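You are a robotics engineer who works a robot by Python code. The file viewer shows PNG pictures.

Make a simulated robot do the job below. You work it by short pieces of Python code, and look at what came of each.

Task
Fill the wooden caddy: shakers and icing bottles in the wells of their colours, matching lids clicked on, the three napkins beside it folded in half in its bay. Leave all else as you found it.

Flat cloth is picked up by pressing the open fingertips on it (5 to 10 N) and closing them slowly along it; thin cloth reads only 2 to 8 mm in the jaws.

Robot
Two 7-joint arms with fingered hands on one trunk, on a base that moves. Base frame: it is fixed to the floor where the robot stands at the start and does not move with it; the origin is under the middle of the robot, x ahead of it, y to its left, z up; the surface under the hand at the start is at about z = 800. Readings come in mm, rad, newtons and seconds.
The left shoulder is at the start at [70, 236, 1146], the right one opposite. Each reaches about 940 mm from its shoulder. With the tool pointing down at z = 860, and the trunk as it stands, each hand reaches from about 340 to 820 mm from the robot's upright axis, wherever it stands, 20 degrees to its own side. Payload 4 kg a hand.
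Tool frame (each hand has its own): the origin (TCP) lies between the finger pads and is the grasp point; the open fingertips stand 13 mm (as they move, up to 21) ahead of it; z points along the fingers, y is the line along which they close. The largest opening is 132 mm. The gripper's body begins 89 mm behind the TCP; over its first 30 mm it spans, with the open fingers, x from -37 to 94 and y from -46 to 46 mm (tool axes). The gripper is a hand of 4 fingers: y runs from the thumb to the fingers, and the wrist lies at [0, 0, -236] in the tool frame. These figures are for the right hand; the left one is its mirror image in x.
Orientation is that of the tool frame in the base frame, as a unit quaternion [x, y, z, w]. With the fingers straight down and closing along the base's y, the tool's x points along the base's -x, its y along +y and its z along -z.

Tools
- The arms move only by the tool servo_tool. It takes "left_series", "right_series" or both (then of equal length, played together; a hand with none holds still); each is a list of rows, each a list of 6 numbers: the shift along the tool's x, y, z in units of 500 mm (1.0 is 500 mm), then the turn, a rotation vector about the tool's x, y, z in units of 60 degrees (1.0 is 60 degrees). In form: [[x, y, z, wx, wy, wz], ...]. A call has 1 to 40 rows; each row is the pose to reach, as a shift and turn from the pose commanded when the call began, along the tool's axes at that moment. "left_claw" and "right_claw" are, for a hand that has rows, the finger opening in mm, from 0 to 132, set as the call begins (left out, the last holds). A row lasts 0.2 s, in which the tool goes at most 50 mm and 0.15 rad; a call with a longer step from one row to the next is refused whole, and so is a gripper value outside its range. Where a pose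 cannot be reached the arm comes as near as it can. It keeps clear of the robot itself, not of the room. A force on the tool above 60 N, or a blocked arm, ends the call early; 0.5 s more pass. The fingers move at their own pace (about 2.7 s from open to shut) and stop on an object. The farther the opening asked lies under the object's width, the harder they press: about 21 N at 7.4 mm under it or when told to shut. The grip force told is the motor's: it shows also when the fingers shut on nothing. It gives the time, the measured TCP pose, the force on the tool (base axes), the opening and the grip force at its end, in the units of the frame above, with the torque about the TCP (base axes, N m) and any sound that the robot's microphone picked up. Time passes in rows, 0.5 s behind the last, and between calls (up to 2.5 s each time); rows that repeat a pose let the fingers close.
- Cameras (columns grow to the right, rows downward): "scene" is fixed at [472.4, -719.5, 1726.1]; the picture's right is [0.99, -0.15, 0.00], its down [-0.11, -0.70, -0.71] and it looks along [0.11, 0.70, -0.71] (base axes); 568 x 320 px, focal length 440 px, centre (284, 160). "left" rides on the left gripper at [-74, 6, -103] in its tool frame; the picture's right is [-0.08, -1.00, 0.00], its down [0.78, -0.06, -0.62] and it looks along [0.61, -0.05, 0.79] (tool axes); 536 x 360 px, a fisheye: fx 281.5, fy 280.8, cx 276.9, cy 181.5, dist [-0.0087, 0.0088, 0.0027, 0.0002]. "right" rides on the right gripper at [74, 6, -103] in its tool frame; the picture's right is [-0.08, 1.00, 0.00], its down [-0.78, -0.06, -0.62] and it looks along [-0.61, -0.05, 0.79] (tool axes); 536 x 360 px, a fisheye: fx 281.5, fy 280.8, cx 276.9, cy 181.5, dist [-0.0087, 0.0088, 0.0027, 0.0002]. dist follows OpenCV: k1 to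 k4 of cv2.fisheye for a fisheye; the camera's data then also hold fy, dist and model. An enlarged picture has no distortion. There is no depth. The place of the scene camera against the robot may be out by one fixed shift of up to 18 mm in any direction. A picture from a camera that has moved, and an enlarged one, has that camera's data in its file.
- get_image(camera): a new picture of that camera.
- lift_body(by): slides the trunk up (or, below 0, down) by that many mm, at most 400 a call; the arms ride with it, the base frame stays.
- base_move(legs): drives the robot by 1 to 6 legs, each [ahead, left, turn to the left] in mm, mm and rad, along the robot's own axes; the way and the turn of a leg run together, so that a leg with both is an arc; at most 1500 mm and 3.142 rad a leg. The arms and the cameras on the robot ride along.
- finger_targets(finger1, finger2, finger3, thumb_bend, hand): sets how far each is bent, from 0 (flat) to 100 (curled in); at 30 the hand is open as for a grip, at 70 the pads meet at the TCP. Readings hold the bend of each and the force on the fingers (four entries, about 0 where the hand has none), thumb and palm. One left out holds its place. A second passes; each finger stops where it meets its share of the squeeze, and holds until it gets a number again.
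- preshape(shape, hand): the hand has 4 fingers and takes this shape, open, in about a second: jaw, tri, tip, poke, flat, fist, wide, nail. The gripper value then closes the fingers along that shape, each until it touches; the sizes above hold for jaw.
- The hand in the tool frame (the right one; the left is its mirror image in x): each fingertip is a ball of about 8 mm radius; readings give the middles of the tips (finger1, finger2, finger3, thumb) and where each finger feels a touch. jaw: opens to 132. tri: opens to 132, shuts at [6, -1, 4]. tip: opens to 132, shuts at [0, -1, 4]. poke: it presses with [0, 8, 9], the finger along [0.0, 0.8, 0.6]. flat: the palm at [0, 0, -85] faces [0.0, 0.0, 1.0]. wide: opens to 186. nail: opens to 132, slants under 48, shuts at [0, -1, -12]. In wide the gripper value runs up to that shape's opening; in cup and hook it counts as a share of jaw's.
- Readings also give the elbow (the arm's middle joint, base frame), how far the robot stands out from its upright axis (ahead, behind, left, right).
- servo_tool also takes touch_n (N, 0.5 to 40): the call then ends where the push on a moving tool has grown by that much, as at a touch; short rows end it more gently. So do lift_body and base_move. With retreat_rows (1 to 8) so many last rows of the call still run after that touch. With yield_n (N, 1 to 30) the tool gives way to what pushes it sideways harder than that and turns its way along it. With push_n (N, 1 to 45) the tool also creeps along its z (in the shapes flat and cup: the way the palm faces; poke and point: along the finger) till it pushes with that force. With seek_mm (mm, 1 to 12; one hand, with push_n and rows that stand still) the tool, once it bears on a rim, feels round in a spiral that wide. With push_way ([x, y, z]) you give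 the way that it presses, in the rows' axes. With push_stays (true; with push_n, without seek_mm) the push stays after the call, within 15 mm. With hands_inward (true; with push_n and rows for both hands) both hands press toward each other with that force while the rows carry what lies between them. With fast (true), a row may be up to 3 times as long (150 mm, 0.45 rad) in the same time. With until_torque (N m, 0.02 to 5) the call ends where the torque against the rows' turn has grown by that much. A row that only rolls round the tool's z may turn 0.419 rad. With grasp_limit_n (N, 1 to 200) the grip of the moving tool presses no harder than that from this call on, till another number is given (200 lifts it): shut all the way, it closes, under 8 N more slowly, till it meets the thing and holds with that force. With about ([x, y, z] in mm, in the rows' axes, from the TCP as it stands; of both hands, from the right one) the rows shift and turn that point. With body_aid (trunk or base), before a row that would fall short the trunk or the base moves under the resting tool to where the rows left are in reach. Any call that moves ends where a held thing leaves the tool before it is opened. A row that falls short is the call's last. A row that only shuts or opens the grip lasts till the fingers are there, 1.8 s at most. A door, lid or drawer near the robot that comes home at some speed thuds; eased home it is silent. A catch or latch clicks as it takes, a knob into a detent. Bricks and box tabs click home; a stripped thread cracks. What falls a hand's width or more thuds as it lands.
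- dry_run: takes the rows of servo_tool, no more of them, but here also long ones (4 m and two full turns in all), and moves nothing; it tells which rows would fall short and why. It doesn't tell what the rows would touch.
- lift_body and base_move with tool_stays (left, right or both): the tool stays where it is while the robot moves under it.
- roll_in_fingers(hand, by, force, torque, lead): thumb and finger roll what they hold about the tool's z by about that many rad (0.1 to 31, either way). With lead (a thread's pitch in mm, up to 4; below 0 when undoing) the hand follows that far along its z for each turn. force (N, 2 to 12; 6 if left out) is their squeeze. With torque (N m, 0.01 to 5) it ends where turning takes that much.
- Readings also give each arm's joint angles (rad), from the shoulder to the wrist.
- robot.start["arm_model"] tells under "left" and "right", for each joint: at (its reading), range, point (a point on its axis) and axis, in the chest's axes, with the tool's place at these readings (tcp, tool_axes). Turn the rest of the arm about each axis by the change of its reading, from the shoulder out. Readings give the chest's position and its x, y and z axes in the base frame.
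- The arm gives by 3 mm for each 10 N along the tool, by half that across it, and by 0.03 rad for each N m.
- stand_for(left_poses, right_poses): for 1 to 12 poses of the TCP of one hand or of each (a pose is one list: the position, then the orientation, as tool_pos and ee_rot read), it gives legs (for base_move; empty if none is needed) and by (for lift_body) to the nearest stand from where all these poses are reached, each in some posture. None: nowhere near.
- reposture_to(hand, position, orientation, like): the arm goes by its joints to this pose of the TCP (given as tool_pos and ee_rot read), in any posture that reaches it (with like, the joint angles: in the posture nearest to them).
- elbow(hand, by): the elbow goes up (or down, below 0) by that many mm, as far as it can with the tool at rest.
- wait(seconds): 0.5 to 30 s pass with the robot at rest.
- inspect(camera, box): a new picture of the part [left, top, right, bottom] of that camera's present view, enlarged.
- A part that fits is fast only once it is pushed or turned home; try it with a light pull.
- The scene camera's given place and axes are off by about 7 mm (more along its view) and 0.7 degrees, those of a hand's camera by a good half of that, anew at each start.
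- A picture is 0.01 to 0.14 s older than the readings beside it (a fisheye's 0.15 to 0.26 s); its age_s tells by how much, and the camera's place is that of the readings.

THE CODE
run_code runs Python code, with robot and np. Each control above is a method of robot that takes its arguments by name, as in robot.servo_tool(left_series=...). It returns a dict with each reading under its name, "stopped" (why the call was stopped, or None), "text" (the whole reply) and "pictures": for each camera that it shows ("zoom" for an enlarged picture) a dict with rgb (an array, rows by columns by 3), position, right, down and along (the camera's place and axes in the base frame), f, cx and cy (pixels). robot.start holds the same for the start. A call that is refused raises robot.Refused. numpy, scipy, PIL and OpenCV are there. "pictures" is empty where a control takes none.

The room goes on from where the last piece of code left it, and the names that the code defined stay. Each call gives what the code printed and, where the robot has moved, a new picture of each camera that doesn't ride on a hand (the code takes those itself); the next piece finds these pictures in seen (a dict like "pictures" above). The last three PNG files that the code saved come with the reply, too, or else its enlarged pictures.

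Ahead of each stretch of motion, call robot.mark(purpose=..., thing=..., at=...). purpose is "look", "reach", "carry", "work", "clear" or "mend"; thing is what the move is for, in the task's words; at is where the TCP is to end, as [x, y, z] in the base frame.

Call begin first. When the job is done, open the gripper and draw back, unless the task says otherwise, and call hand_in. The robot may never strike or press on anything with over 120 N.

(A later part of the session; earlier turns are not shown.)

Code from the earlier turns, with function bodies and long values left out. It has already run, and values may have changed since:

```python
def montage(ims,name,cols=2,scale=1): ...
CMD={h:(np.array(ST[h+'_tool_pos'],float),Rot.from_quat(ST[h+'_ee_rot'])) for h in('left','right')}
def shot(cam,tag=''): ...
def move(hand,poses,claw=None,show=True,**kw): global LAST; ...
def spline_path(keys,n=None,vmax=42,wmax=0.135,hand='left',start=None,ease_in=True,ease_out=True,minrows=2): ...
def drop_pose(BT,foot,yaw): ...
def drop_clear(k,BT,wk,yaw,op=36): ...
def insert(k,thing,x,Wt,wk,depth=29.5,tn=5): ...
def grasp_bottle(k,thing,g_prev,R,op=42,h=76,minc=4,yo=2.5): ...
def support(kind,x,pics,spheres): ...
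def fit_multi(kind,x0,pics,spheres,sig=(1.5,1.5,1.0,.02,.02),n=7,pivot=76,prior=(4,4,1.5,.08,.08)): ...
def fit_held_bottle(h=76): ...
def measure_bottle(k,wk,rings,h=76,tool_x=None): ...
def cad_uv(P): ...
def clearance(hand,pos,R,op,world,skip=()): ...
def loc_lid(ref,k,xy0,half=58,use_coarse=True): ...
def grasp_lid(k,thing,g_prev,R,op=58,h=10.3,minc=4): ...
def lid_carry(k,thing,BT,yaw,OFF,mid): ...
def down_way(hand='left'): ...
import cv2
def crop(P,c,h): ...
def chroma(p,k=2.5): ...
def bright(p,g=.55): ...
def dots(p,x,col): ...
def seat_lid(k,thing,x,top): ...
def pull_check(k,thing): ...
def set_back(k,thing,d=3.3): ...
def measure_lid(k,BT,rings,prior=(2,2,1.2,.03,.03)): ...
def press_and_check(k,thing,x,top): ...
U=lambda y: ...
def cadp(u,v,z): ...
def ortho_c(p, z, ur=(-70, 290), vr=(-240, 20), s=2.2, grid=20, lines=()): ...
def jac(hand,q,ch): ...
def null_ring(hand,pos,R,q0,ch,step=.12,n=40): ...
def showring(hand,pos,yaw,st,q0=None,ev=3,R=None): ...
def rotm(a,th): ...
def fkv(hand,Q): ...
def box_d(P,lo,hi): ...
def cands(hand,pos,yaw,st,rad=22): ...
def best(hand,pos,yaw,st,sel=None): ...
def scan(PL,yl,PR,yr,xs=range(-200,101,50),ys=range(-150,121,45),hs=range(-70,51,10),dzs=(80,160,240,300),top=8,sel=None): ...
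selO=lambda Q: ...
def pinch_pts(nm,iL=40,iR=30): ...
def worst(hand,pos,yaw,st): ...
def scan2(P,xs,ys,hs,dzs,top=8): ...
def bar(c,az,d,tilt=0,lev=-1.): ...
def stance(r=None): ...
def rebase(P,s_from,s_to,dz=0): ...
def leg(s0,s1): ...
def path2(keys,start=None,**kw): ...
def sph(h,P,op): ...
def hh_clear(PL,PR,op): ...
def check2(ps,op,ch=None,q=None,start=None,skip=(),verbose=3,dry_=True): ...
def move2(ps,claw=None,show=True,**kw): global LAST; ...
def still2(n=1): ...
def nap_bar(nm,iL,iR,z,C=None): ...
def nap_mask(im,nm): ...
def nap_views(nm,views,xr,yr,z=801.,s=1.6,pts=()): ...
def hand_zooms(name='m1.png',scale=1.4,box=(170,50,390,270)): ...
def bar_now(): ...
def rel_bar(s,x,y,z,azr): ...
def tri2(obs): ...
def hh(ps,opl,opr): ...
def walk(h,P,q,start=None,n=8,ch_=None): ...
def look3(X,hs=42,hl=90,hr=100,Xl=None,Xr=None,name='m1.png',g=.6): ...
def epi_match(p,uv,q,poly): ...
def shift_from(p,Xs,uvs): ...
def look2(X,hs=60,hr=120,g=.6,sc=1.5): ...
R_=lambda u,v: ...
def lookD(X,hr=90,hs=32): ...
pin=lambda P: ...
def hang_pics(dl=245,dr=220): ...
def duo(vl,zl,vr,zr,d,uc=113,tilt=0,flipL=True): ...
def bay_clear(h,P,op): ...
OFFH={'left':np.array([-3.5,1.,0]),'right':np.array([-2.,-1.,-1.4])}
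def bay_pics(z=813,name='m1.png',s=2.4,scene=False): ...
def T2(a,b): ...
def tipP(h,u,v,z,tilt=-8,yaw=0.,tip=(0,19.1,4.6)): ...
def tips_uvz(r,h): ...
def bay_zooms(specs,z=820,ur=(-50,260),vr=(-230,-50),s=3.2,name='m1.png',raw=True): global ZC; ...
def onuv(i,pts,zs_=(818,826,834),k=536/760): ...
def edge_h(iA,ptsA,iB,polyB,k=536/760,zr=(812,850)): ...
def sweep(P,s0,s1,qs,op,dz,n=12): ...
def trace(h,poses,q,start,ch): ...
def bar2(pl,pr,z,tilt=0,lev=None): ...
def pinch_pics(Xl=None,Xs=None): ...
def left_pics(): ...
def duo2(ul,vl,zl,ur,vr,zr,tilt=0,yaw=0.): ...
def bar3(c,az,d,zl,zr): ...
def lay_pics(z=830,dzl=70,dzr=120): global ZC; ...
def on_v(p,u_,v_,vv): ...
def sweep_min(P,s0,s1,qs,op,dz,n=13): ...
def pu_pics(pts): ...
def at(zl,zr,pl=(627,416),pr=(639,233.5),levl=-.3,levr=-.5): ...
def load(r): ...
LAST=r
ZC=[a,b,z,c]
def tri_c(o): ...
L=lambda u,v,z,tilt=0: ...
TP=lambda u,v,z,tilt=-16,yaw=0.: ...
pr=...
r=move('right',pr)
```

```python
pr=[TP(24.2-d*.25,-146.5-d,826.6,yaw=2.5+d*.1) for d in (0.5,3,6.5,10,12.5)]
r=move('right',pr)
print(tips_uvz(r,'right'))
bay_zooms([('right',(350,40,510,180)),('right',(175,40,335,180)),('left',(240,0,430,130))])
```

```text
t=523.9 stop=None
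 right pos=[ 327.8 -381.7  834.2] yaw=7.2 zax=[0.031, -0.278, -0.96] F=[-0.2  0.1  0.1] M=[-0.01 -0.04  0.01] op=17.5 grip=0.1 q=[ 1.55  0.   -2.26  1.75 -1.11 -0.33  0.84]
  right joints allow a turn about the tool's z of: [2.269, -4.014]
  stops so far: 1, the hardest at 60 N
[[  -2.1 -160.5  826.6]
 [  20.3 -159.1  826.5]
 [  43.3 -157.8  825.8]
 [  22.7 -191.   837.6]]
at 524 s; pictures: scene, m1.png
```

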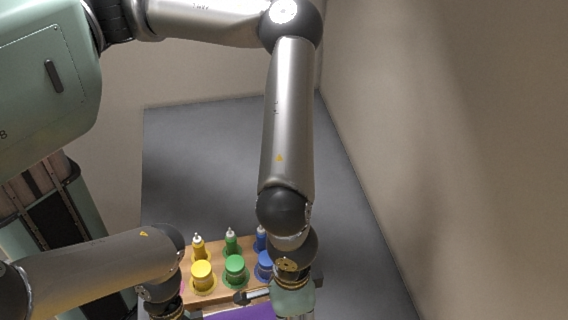

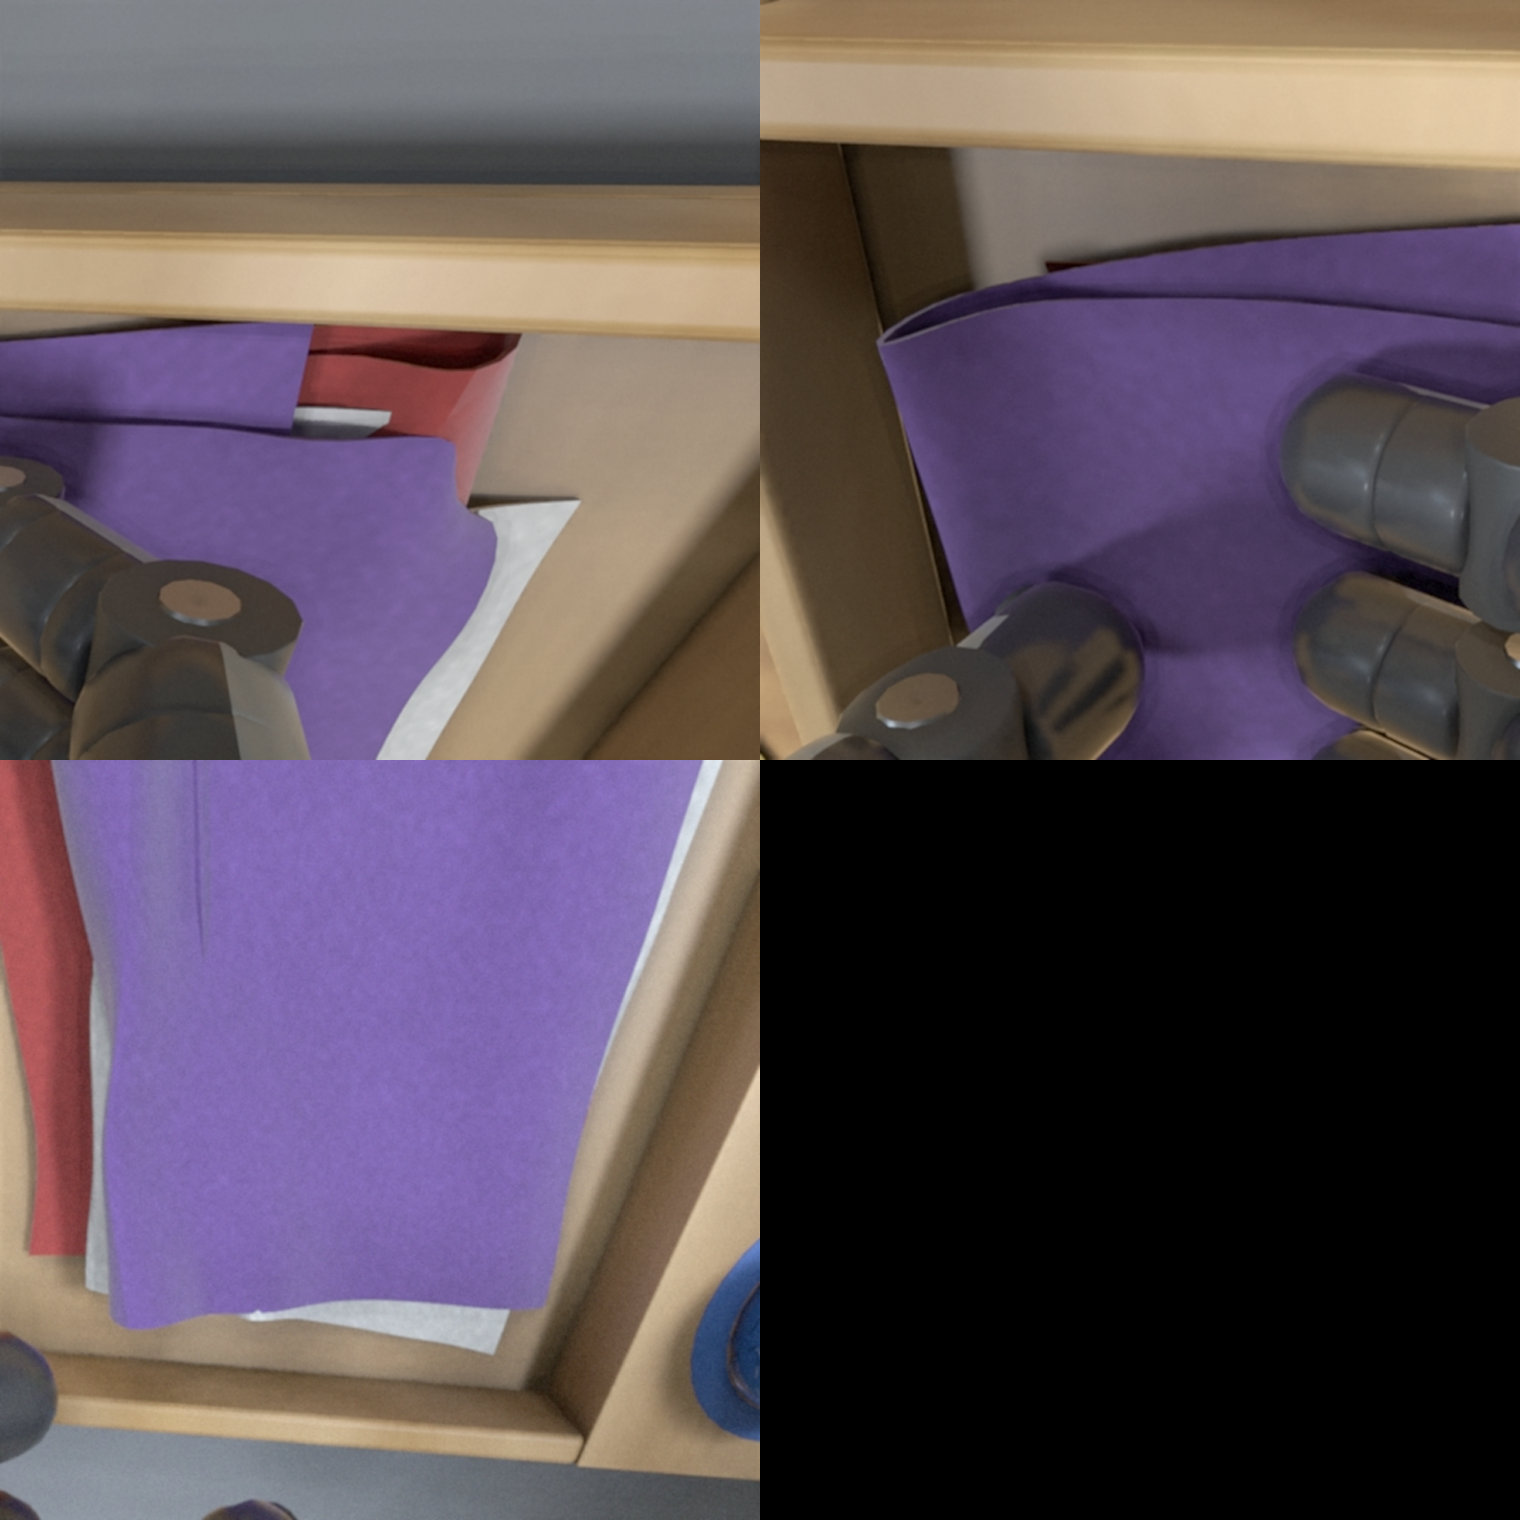

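```python
print('purple lower, purple top, lobe, white top, white lower')
onuv(0,[(314,322),(452,442),(496,540),(580,501),(391,413)],zs_=(818,822,828))
onuv(1,[(120,343),(287,264)],zs_=(816,822,828))
onuv(2,[(545,546),(493,592),(115,562)],zs_=(820,828,845))
bay_zooms([('right',(230,240,350,345)),('left',(230,30,340,125))])
```

```text
purple lower, purple top, lobe, white top, white lower
   818 [(-29, -107), (-15, -86), (-3, -75), (-9, -69), (-19, -95)]
   822 [(-30, -108), (-17, -88), (-5, -78), (-11, -72), (-20, -96)]
   828 [(-31, -110), (-19, -91), (-7, -81), (-13, -75), (-22, -98)]
   816 [(-5, -222), (-16, -199)]
   822 [(-7, -218), (-18, -196)]
   828 [(-10, -214), (-20, -193)]
   820 [(225, -56), (237, -64), (237, -162)]
   828 [(222, -60), (234, -68), (234, -162)]
   845 [(217, -68), (228, -76), (228, -162)]
at 524 s; pictures: m1.png
```

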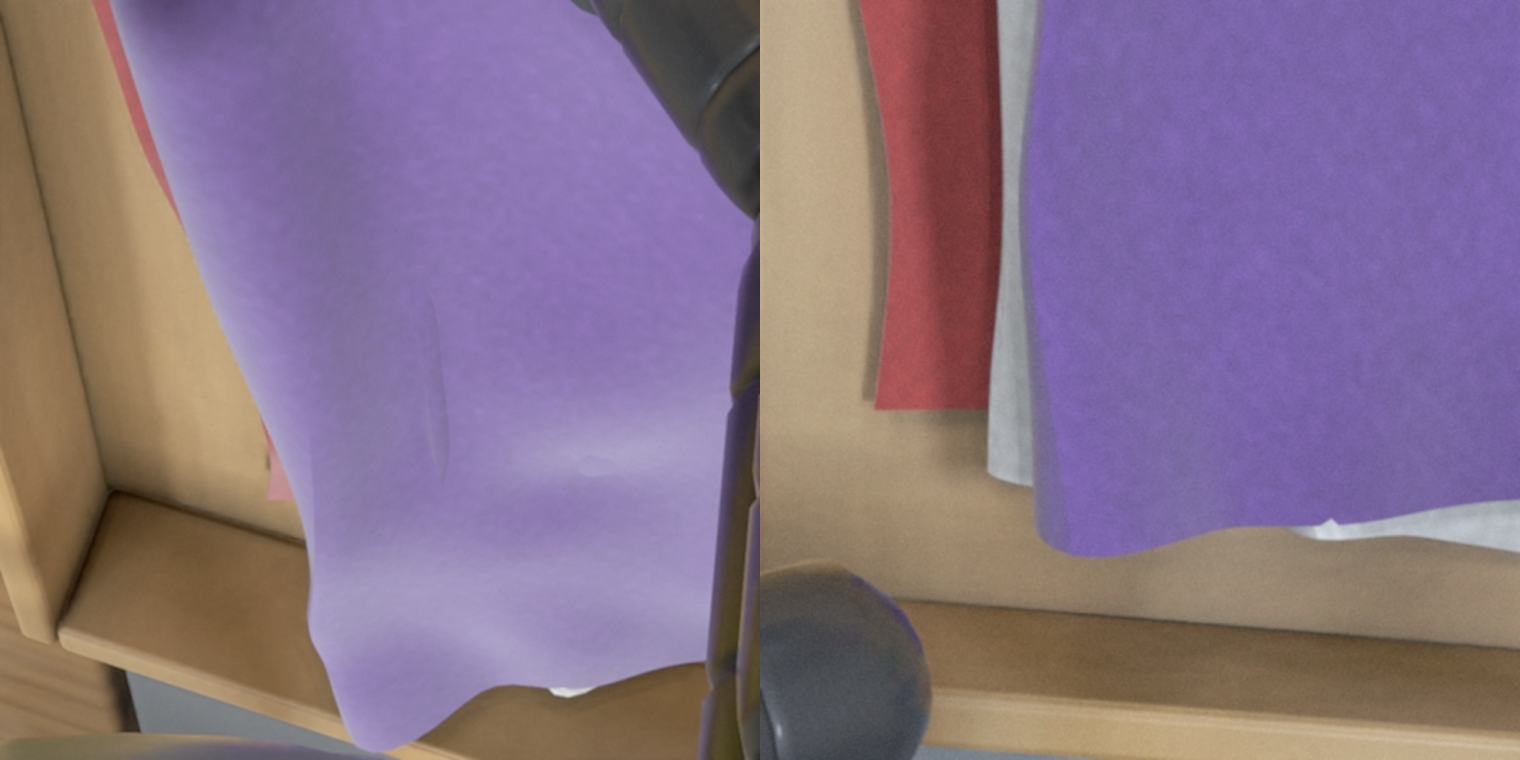

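```python
k=536/760
for a,b in [((375,752),(325,556)),((570,695),(570,538)),((500,686),(480,528)),((268,499),(116,409))]:
    X,e=tri2([(ZC[0],(a[0]*k,a[1]*k)),(ZC[1],(b[0]*k,b[1]*k))]);print(np.ravel(cad_uv(X)).round(),X[2].round(1),e)
S_=sph('left',CMD['left'],18);print(tips_uvz(LAST,'left'))
```

```text
[ 227. -157.] 851.2 [0.9, 0.9]
[ 229. -128.] 834.0 [0.6, 0.6]
[ 228. -139.] 836.3 [0.4, 0.4]
[ 222. -183.] 820.7 [0.1, 0.1]
[[ 206.3 -177.4  929.5]
 [ 229.1 -178.   928.7]
 [ 252.1 -177.4  929.4]
 [ 228.9 -141.5  930.6]]
at 524 s; pictures: none, as the robot has not moved
```

```python
def TL(u,v,z,tilt=14,tip=(0,17.3,5.5)):
    R=duo2(0,0,0,0,0,0,tilt)['left'][1];return (cadp(u,v,z)+OFFH['left']-R.apply(tip),R)
Rr=lambda u,v,z,tilt=0:duo2(0,0,0,u,v,z,tilt)['right']
pl=spline_path([TL(212,-136,885,8),TL(205,-130,856)],hand='left',vmax=24,ease_out=False)
pl+=[TL(204,-133,847),TL(204,-141,843),TL(204,-150,840.5),TL(204,-159,838),TL(204,-167,835.5),TL(204,-171,833.5)]
pr=spline_path([TP(20.5,-159,842,yaw=3.5),Rr(8,-160,900,-8),Rr(-5,-150,950,0)],hand='right',n=len(pl))
ps={'left':pl,'right':pr}
print([(float(bay_clear('left',a,18)),float(bay_clear('right',b,17))) for a,b in zip(pl,pr)])
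check2(ps,18,skip=('caddy',),verbose=0)
print([np.round(np.linalg.norm(b[0]-a[0]),1) for a,b in zip([CMD['right']]+pr,pr)])
```

```text
[(74.9, 12.5), (62.4, 21.2), (47.5, 25.0), (31.1, 29.8), (18.3, 37.1), (15.5, 46.6), (14.9, 57.5), (14.8, 68.9), (14.5, 80.7), (14.4, 90.4), (13.0, 95.3)]
left ik err 0.1 elbow-wall 252 joint margin [1.25 0.38 0.28 0.98 0.31 1.62 0.94] clear (np.float64(44.958356089620395), 'bL')
right ik err 0.1 elbow-wall 642 joint margin [1.21 0.41 0.32 0.5  0.35 1.69 2.14] clear (np.float64(73.79704915375166), 'pL')
rows 11 hand-hand 34.9
dry: every row is in reach
[np.float64(6.2), np.float64(12.4), np.float64(12.4), np.float64(12.4), np.float64(12.4), np.float64(12.4), np.float64(12.4), np.float64(12.4), np.float64(12.4), np.float64(9.9), np.float64(5.0)]
at 524 s; pictures: scene
```

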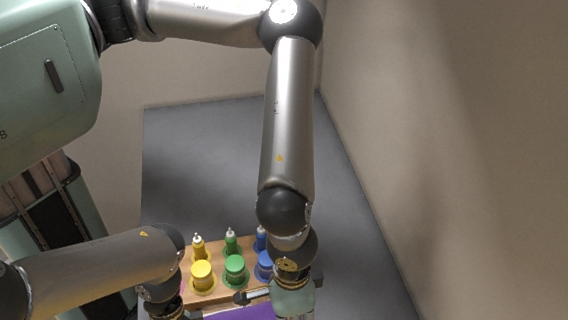

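```python
robot.mark(purpose='work',thing='purple napkin',at=[round(float(x)) for x in pl[-1][0]])
r=move2(ps)
print(tips_uvz(r,'left'))
bay_pics(826)
```

```text
t=526.6 stop=None
 left pos=[ 508.4 -352.2  842.6] yaw=-176.4 zax=[-0.015, 0.238, -0.971] F=[-2.9 -1.5  1.6] M=[ 0.16 -0.47 -0.16] op=17.5 grip=0.1 q=[ 1.5   0.   -2.25  1.03 -1.17  0.35  1.93]
 right pos=[ 298.9 -360.7  948.6] yaw=3.6 zax=[0.002, -0.008, -1.0] F=[-0.2  0.3  0. ] M=[-0.04 -0.03  0.  ] op=17.5 grip=0.1 q=[ 1.75  0.29 -2.05  2.03 -1.12 -0.04  0.84]
  left joints allow a turn about the tool's z of: [5.061, -1.222]
  right joints allow a turn about the tool's z of: [2.269, -4.014]
  stops so far: 1, the hardest at 60 N
[[ 182.2 -171.8  833.8]
 [ 205.  -172.3  832.8]
 [ 228.  -172.   833.5]
 [ 205.  -137.3  843.4]]
at 527 s; pictures: scene, m1.png
```

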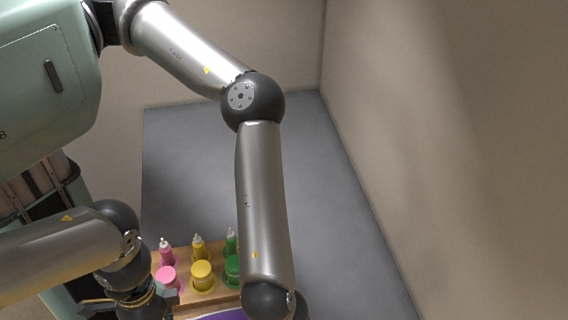

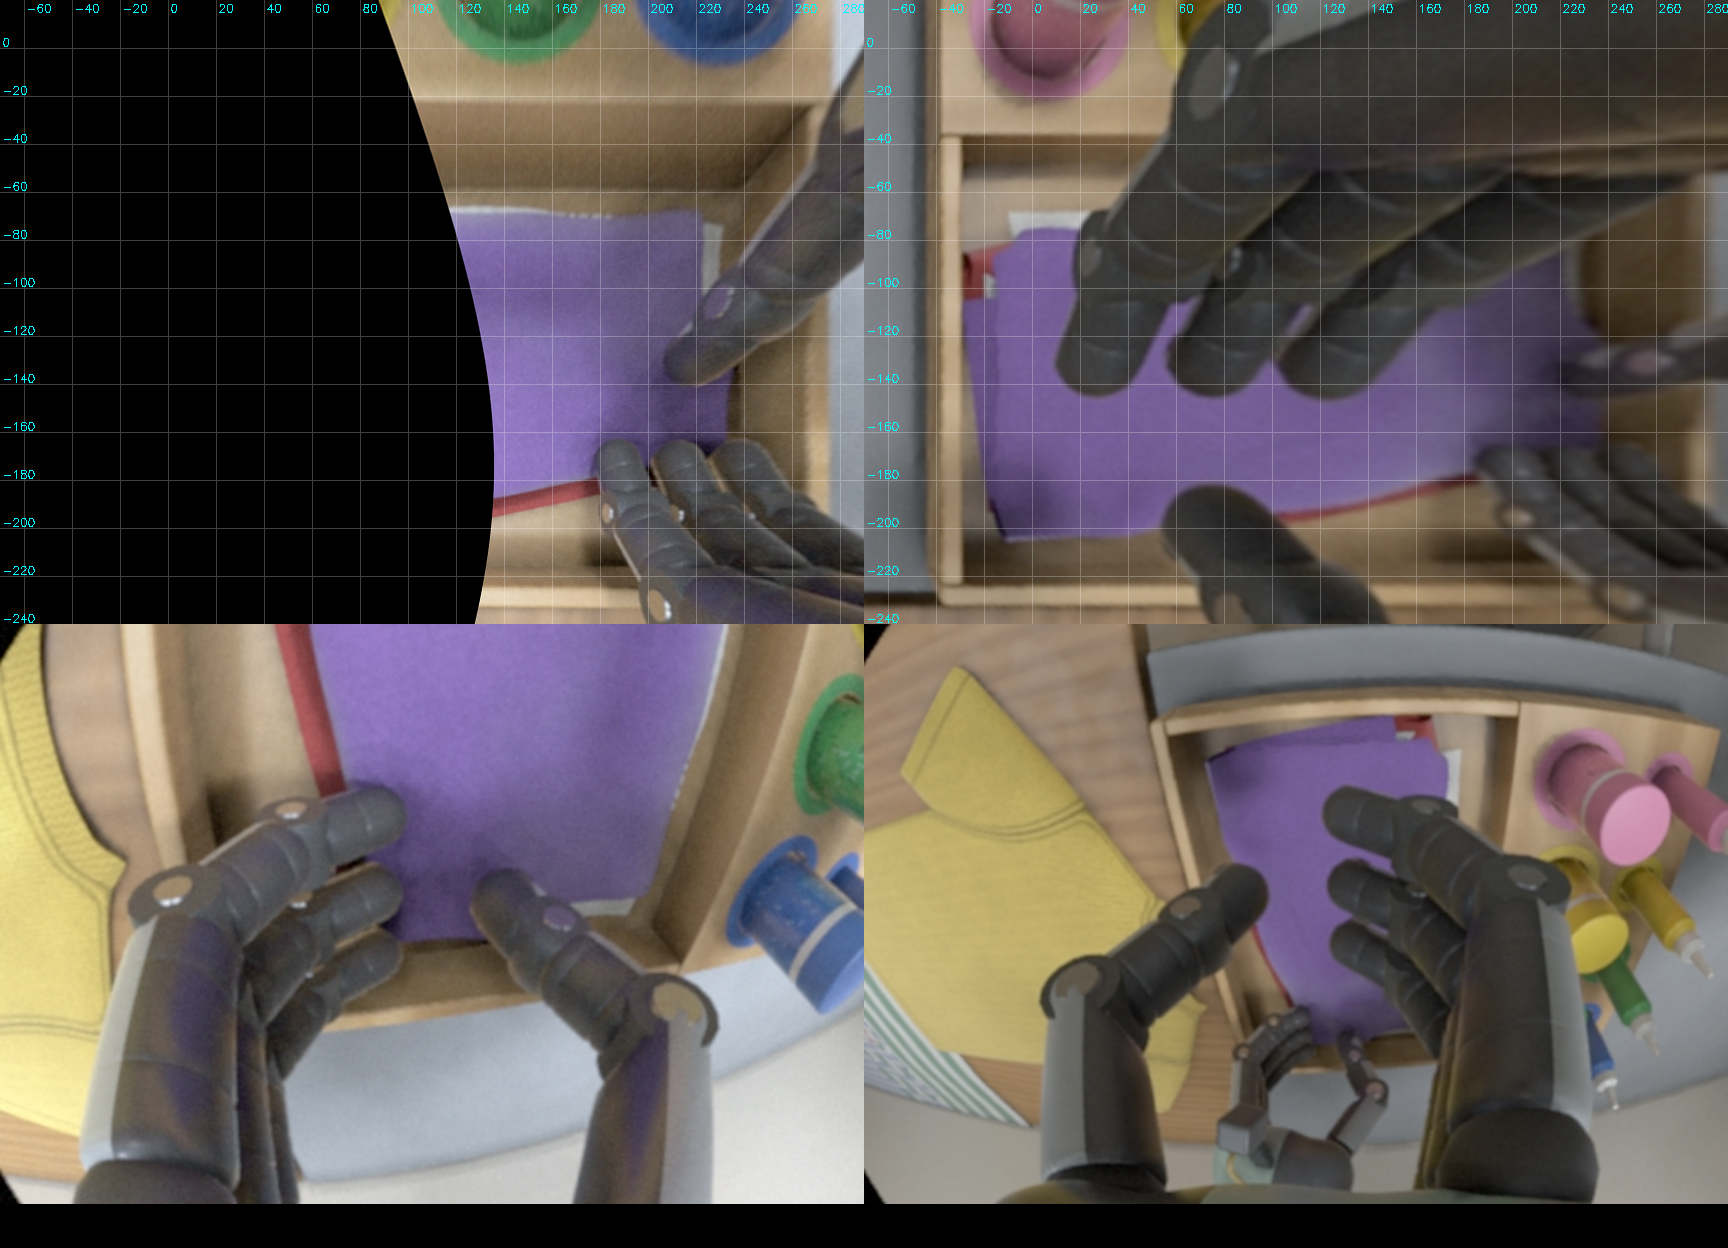

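```python
Lp=lambda u,v,z,tilt=0:duo2(u,v,z,0,0,0,tilt)['left']
pl=spline_path([TL(204,-171,852),Lp(210,-152,925,6),Lp(215,-150,1010,0)],hand='left',vmax=30)
pr=spline_path([Rr(-25,-145,1010,0)],hand='right',n=len(pl))
ps={'left':pl,'right':pr}
print([(float(bay_clear('left',a,min(110,18+10*(i+1)))),) for i,a in enumerate(pl)])
check2(ps,110,skip=('caddy',),verbose=0)
```

```text
[(15.5,), (33.1,), (59.7,), (88.9,), (118.8,), (143.2,), (155.5,)]
left ik err 0.3 elbow-wall 245 joint margin [1.14 0.41 0.33 0.9  0.27 1.64 0.91] clear (np.float64(59.69604222886882), 'bL')
right ik err 0.1 elbow-wall 722 joint margin [1.1  0.7  0.52 0.36 0.29 1.94 2.1 ] clear (np.float64(76.2827350803157), 'pL')
rows 7 hand-hand 78.6
dry: every row is in reach
at 527 s; pictures: scene
```

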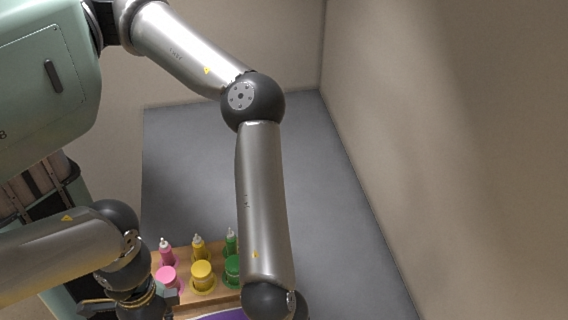

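```python
robot.mark(purpose='clear',thing='purple napkin',at=[round(float(x)) for x in pl[-1][0]])
r=move2(ps,claw=110)
bay_pics(826)
```

```text
t=528.9 stop=None
 left pos=[ 518.2 -345.3 1009.4] yaw=-176.4 zax=[0.002, 0.006, -1.0] F=[-3.  -0.9  1.7] M=[ 0.12 -0.5  -0.03] op=109.2 grip=0.1 q=[ 1.86  0.36 -2.06  1.63 -1.17  0.24  2.12]
 right pos=[ 278.8 -356.4 1008.2] yaw=3.6 zax=[0.0, -0.006, -1.0] F=[-0.1  0.2 -0.2] M=[-0.02 -0.02  0.  ] op=110.2 grip=0.1 q=[ 1.87  0.36 -1.98  2.18 -1.18  0.07  0.92]
  left joints allow a turn about the tool's z of: [5.236, -0.873]
  right joints allow a turn about the tool's z of: [2.094, -4.014]
  stops so far: 1, the hardest at 60 N
at 529 s; pictures: scene, m1.png
```

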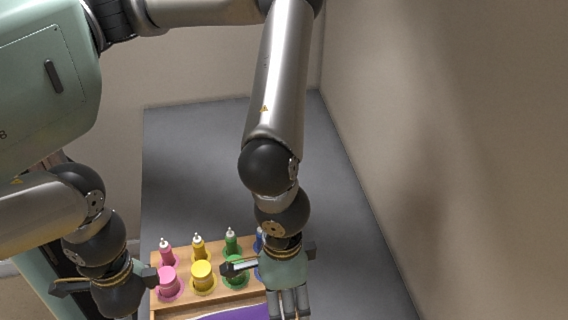

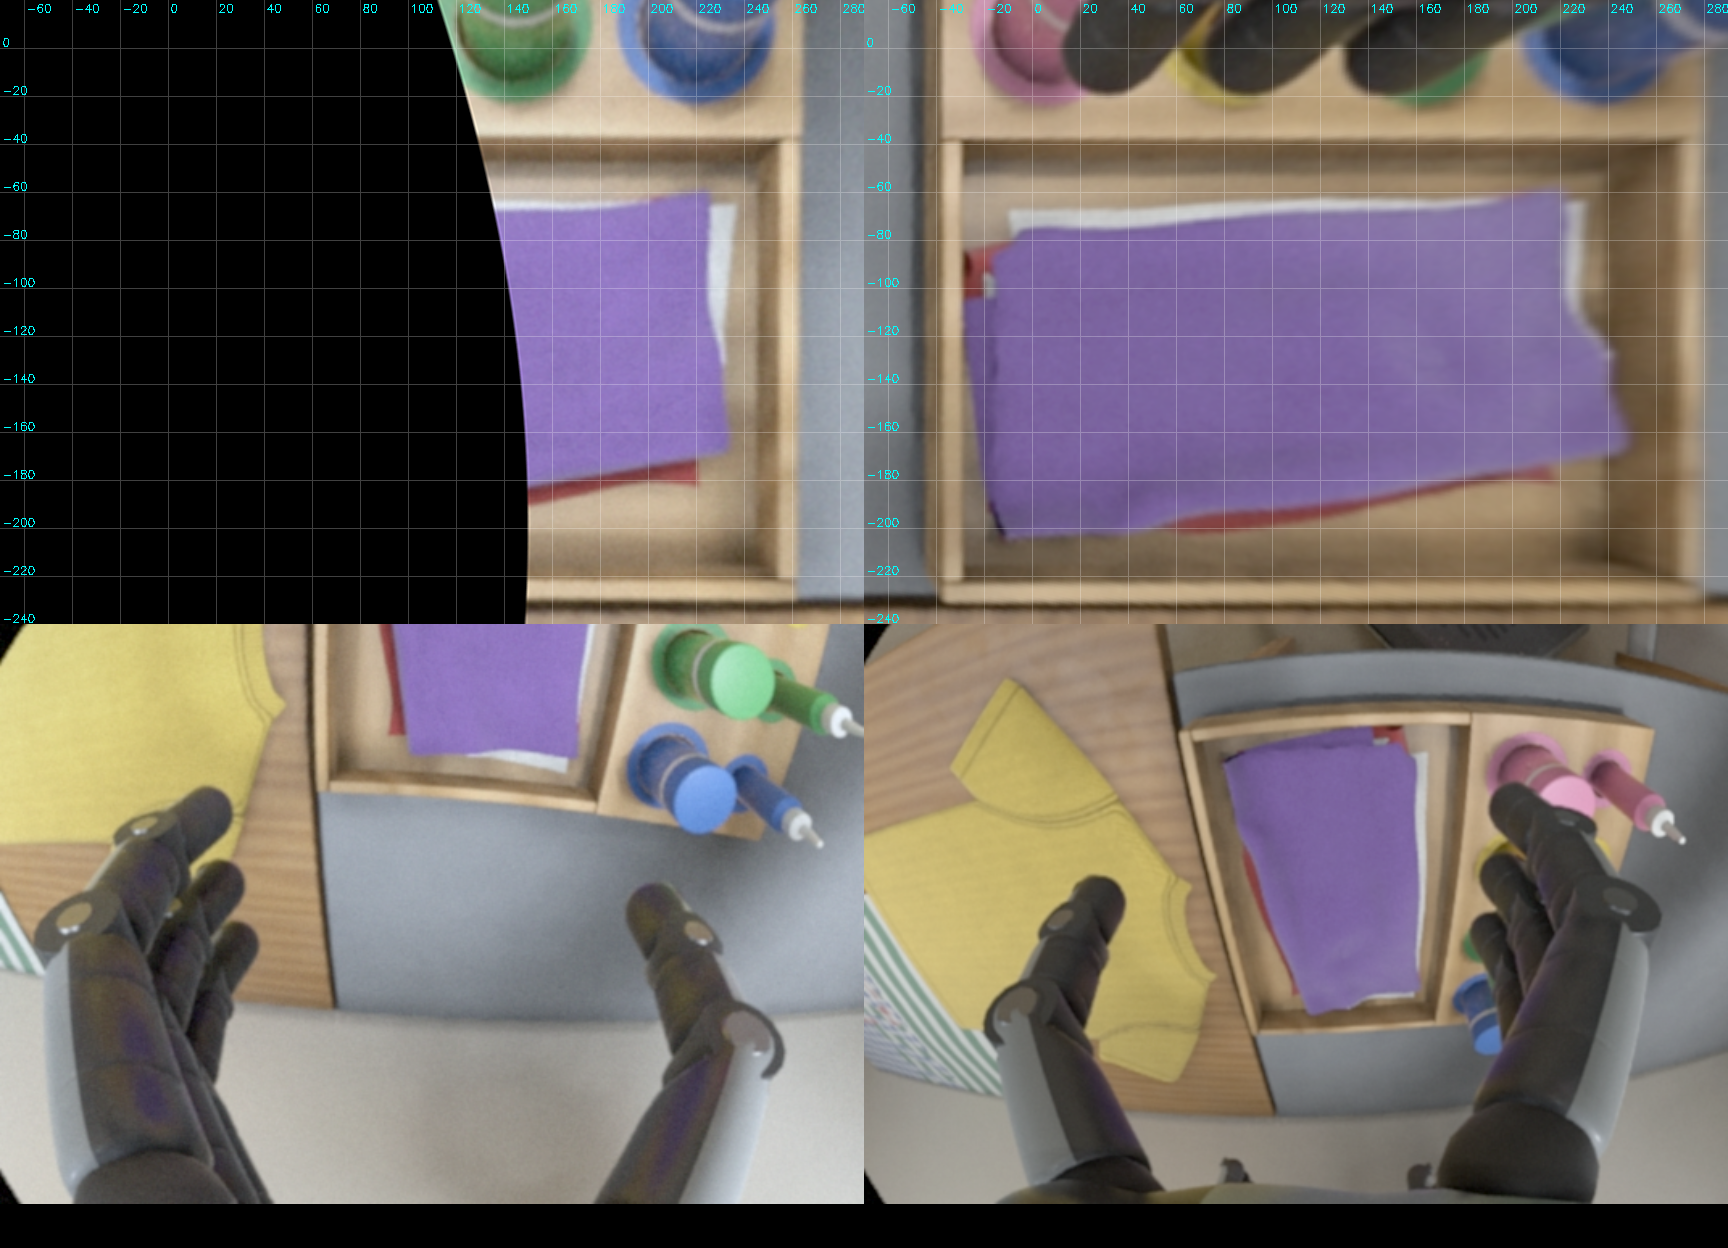

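```python
bay_zooms([('right',(210,45,370,150)),('right',(245,170,375,260)),('left',(230,0,380,110)),('left',(380,0,536,150))],name='m1.png')
q=robot.inspect(camera='scene',box=[135,215,315,320])['pictures']['zoom']
q2=robot.inspect(camera='right',box=[370,50,530,160])['pictures']['zoom']
montage([cv2.resize(x['rgb'],(860,int(860*x['rgb'].shape[0]/x['rgb'].shape[1])),interpolation=cv2.INTER_CUBIC) for x in (q,q2)],'m2.png',cols=2)
```

```text
at 529 s; pictures: m1.png, m2.png
```

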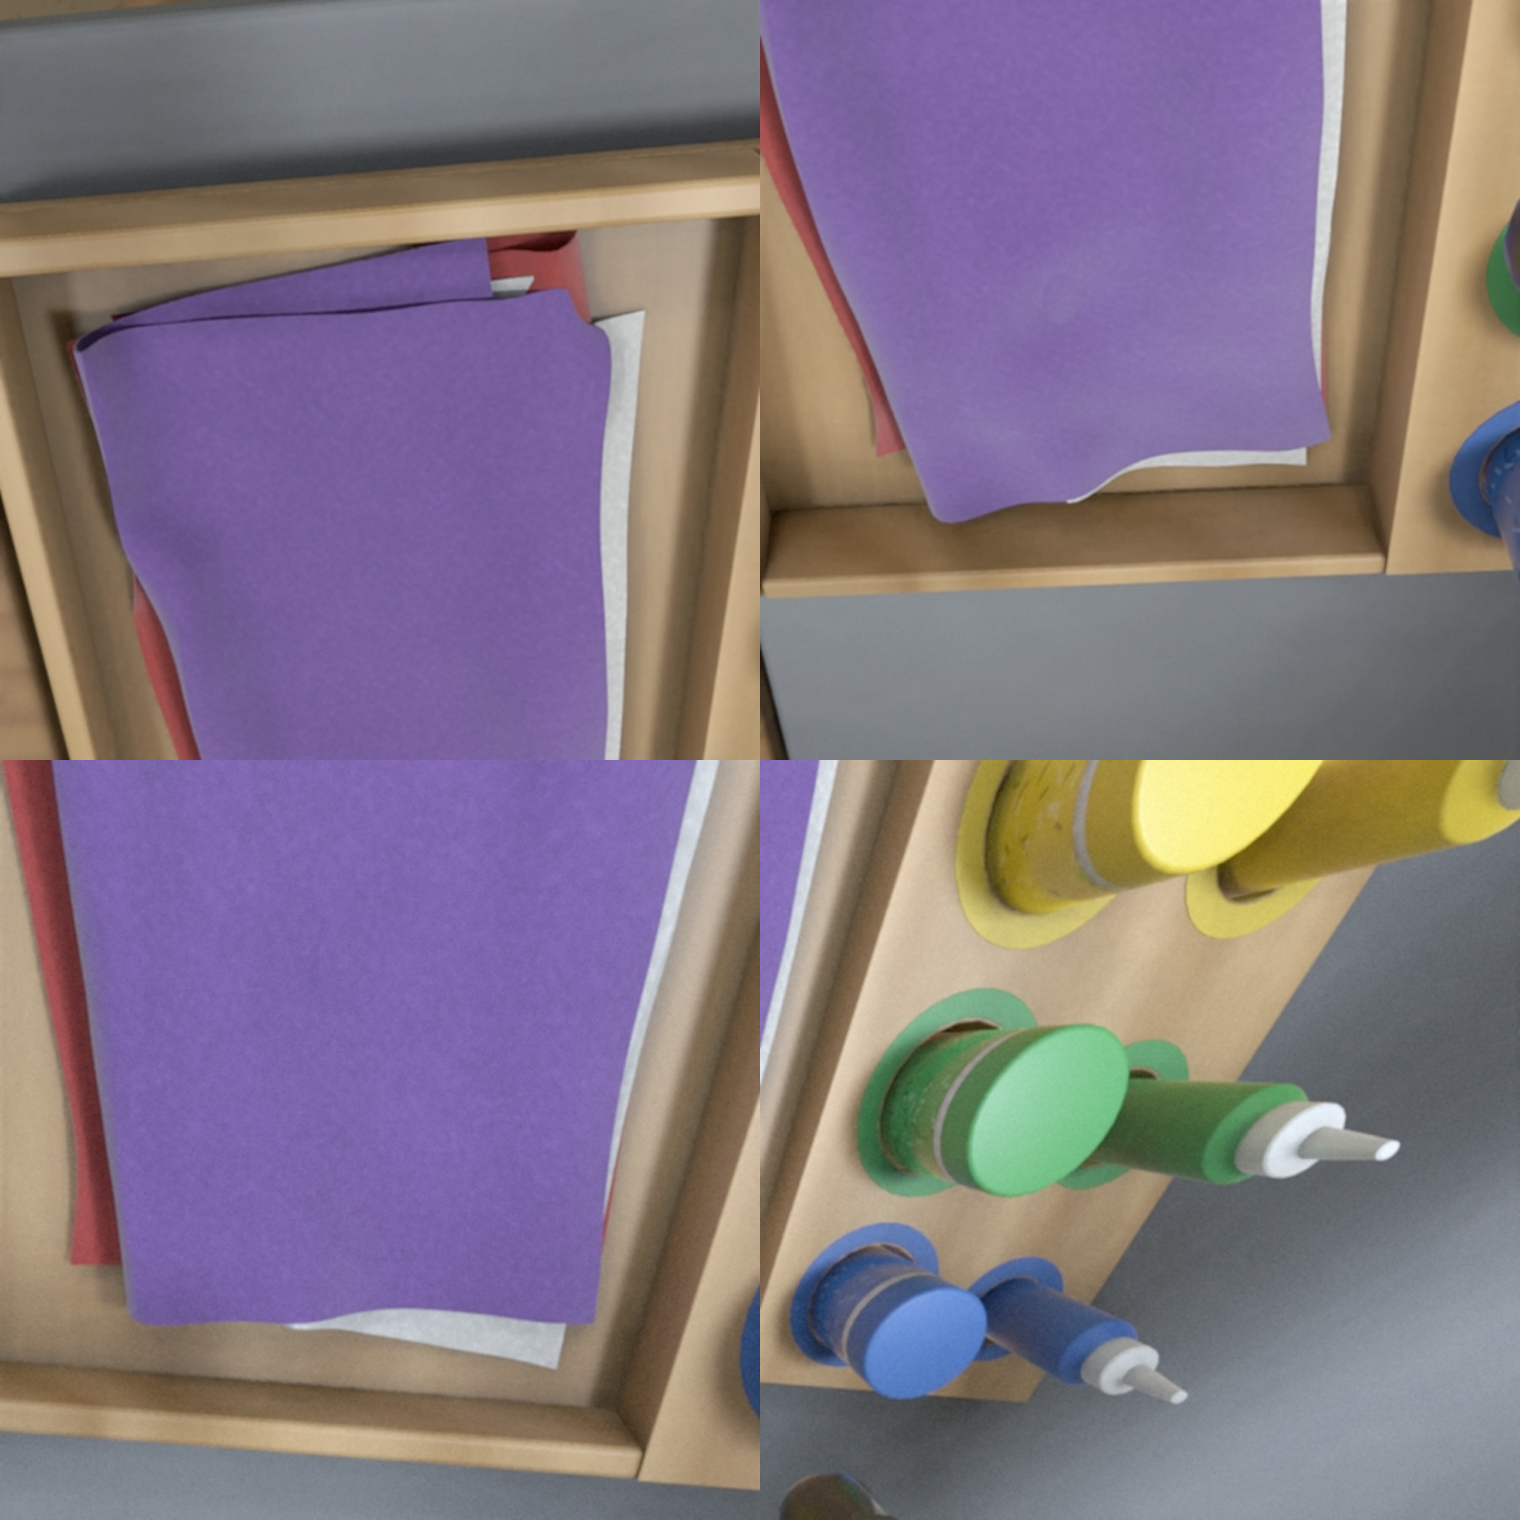

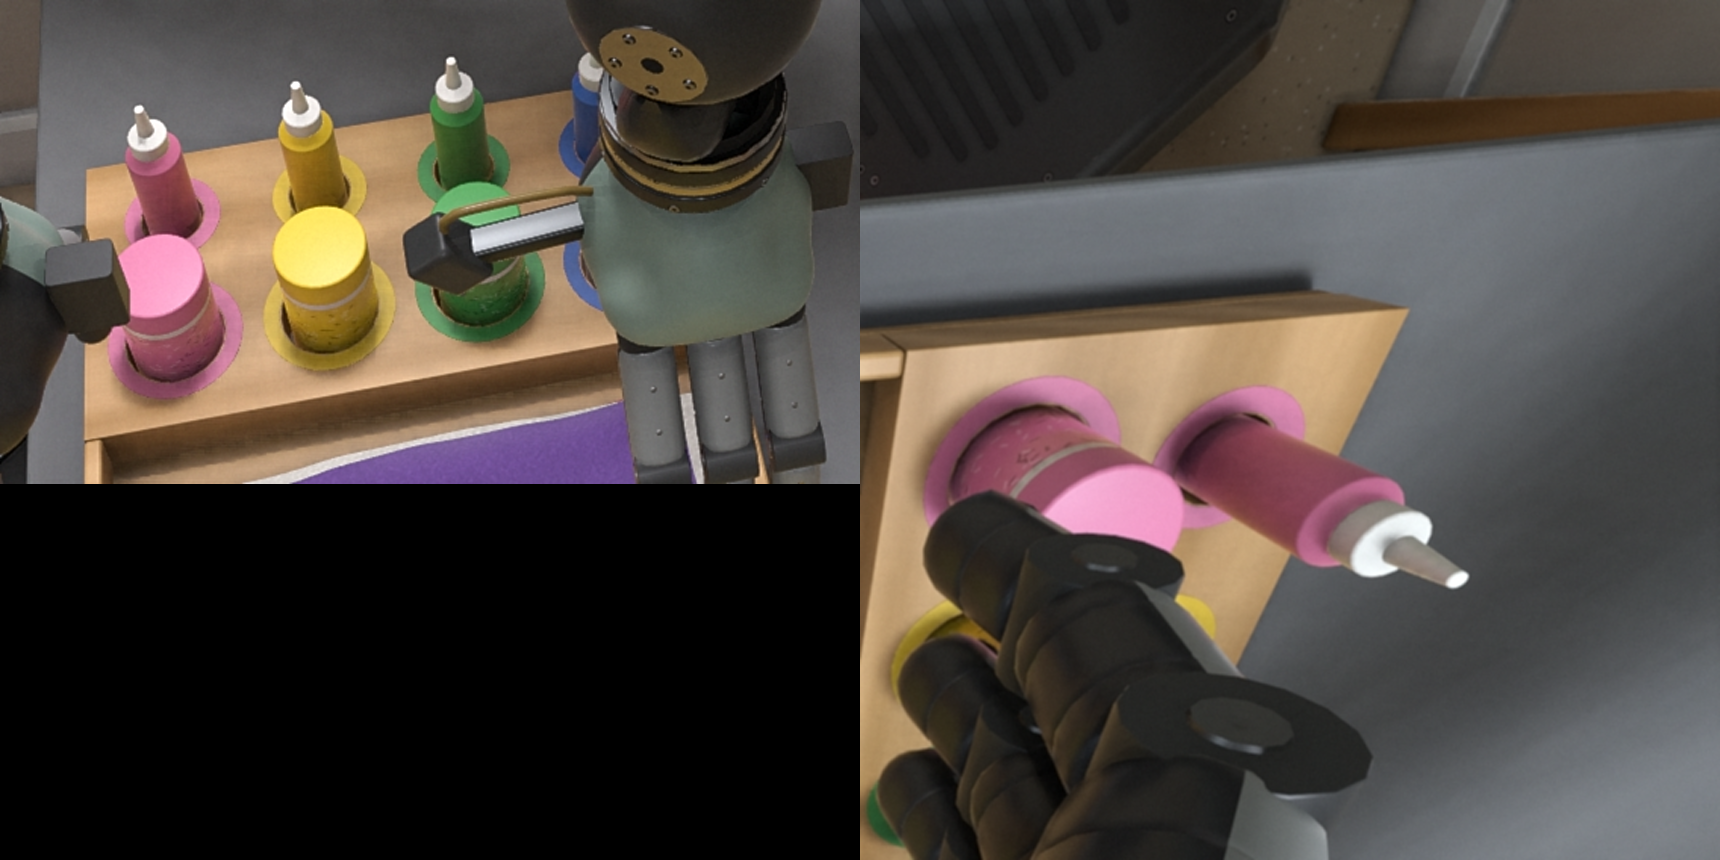

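```python
k=536/760
for a,b in [((185,523),(140,565)),((570,440),(595,563)),((546,464),(557,607))]:
    X,e=tri2([(ZC[1],(a[0]*k,a[1]*k)),(ZC[2],(b[0]*k,b[1]*k))]);print(np.ravel(cad_uv(X)).round(),X[2].round(1),e)
onuv(0,[(486,238),(567,292),(643,311),(533,277),(80,350)],zs_=(820,826))
s0=robot.start['pictures']['scene']['rgb'];s1=shot('scene')['rgb']
montage([cv2.resize(s,(852,480),interpolation=cv2.INTER_CUBIC) for s in (s0,s1)],'m1.png',cols=2)
```

```text
[ 229. -165.] 841.5 [1.1, 1.1]
[227. -56.] 819.7 [0.2, 0.2]
[239. -62.] 817.4 [0.4, 0.4]
   820 [(-27, -104), (-14, -85), (-8, -66), (-18, -93), (-9, -204)]
   826 [(-29, -105), (-15, -86), (-10, -68), (-19, -94), (-11, -203)]
at 529 s; pictures: m1.png
```

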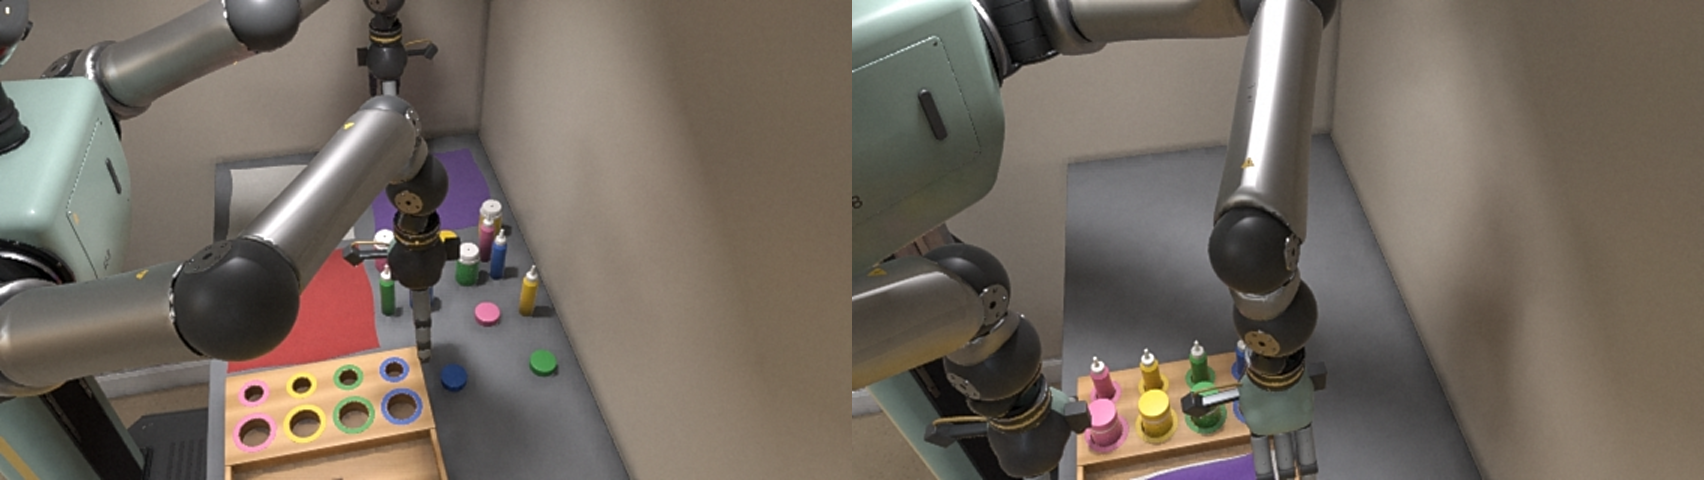

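Request:
hand_in()

```text
Handed in.
```

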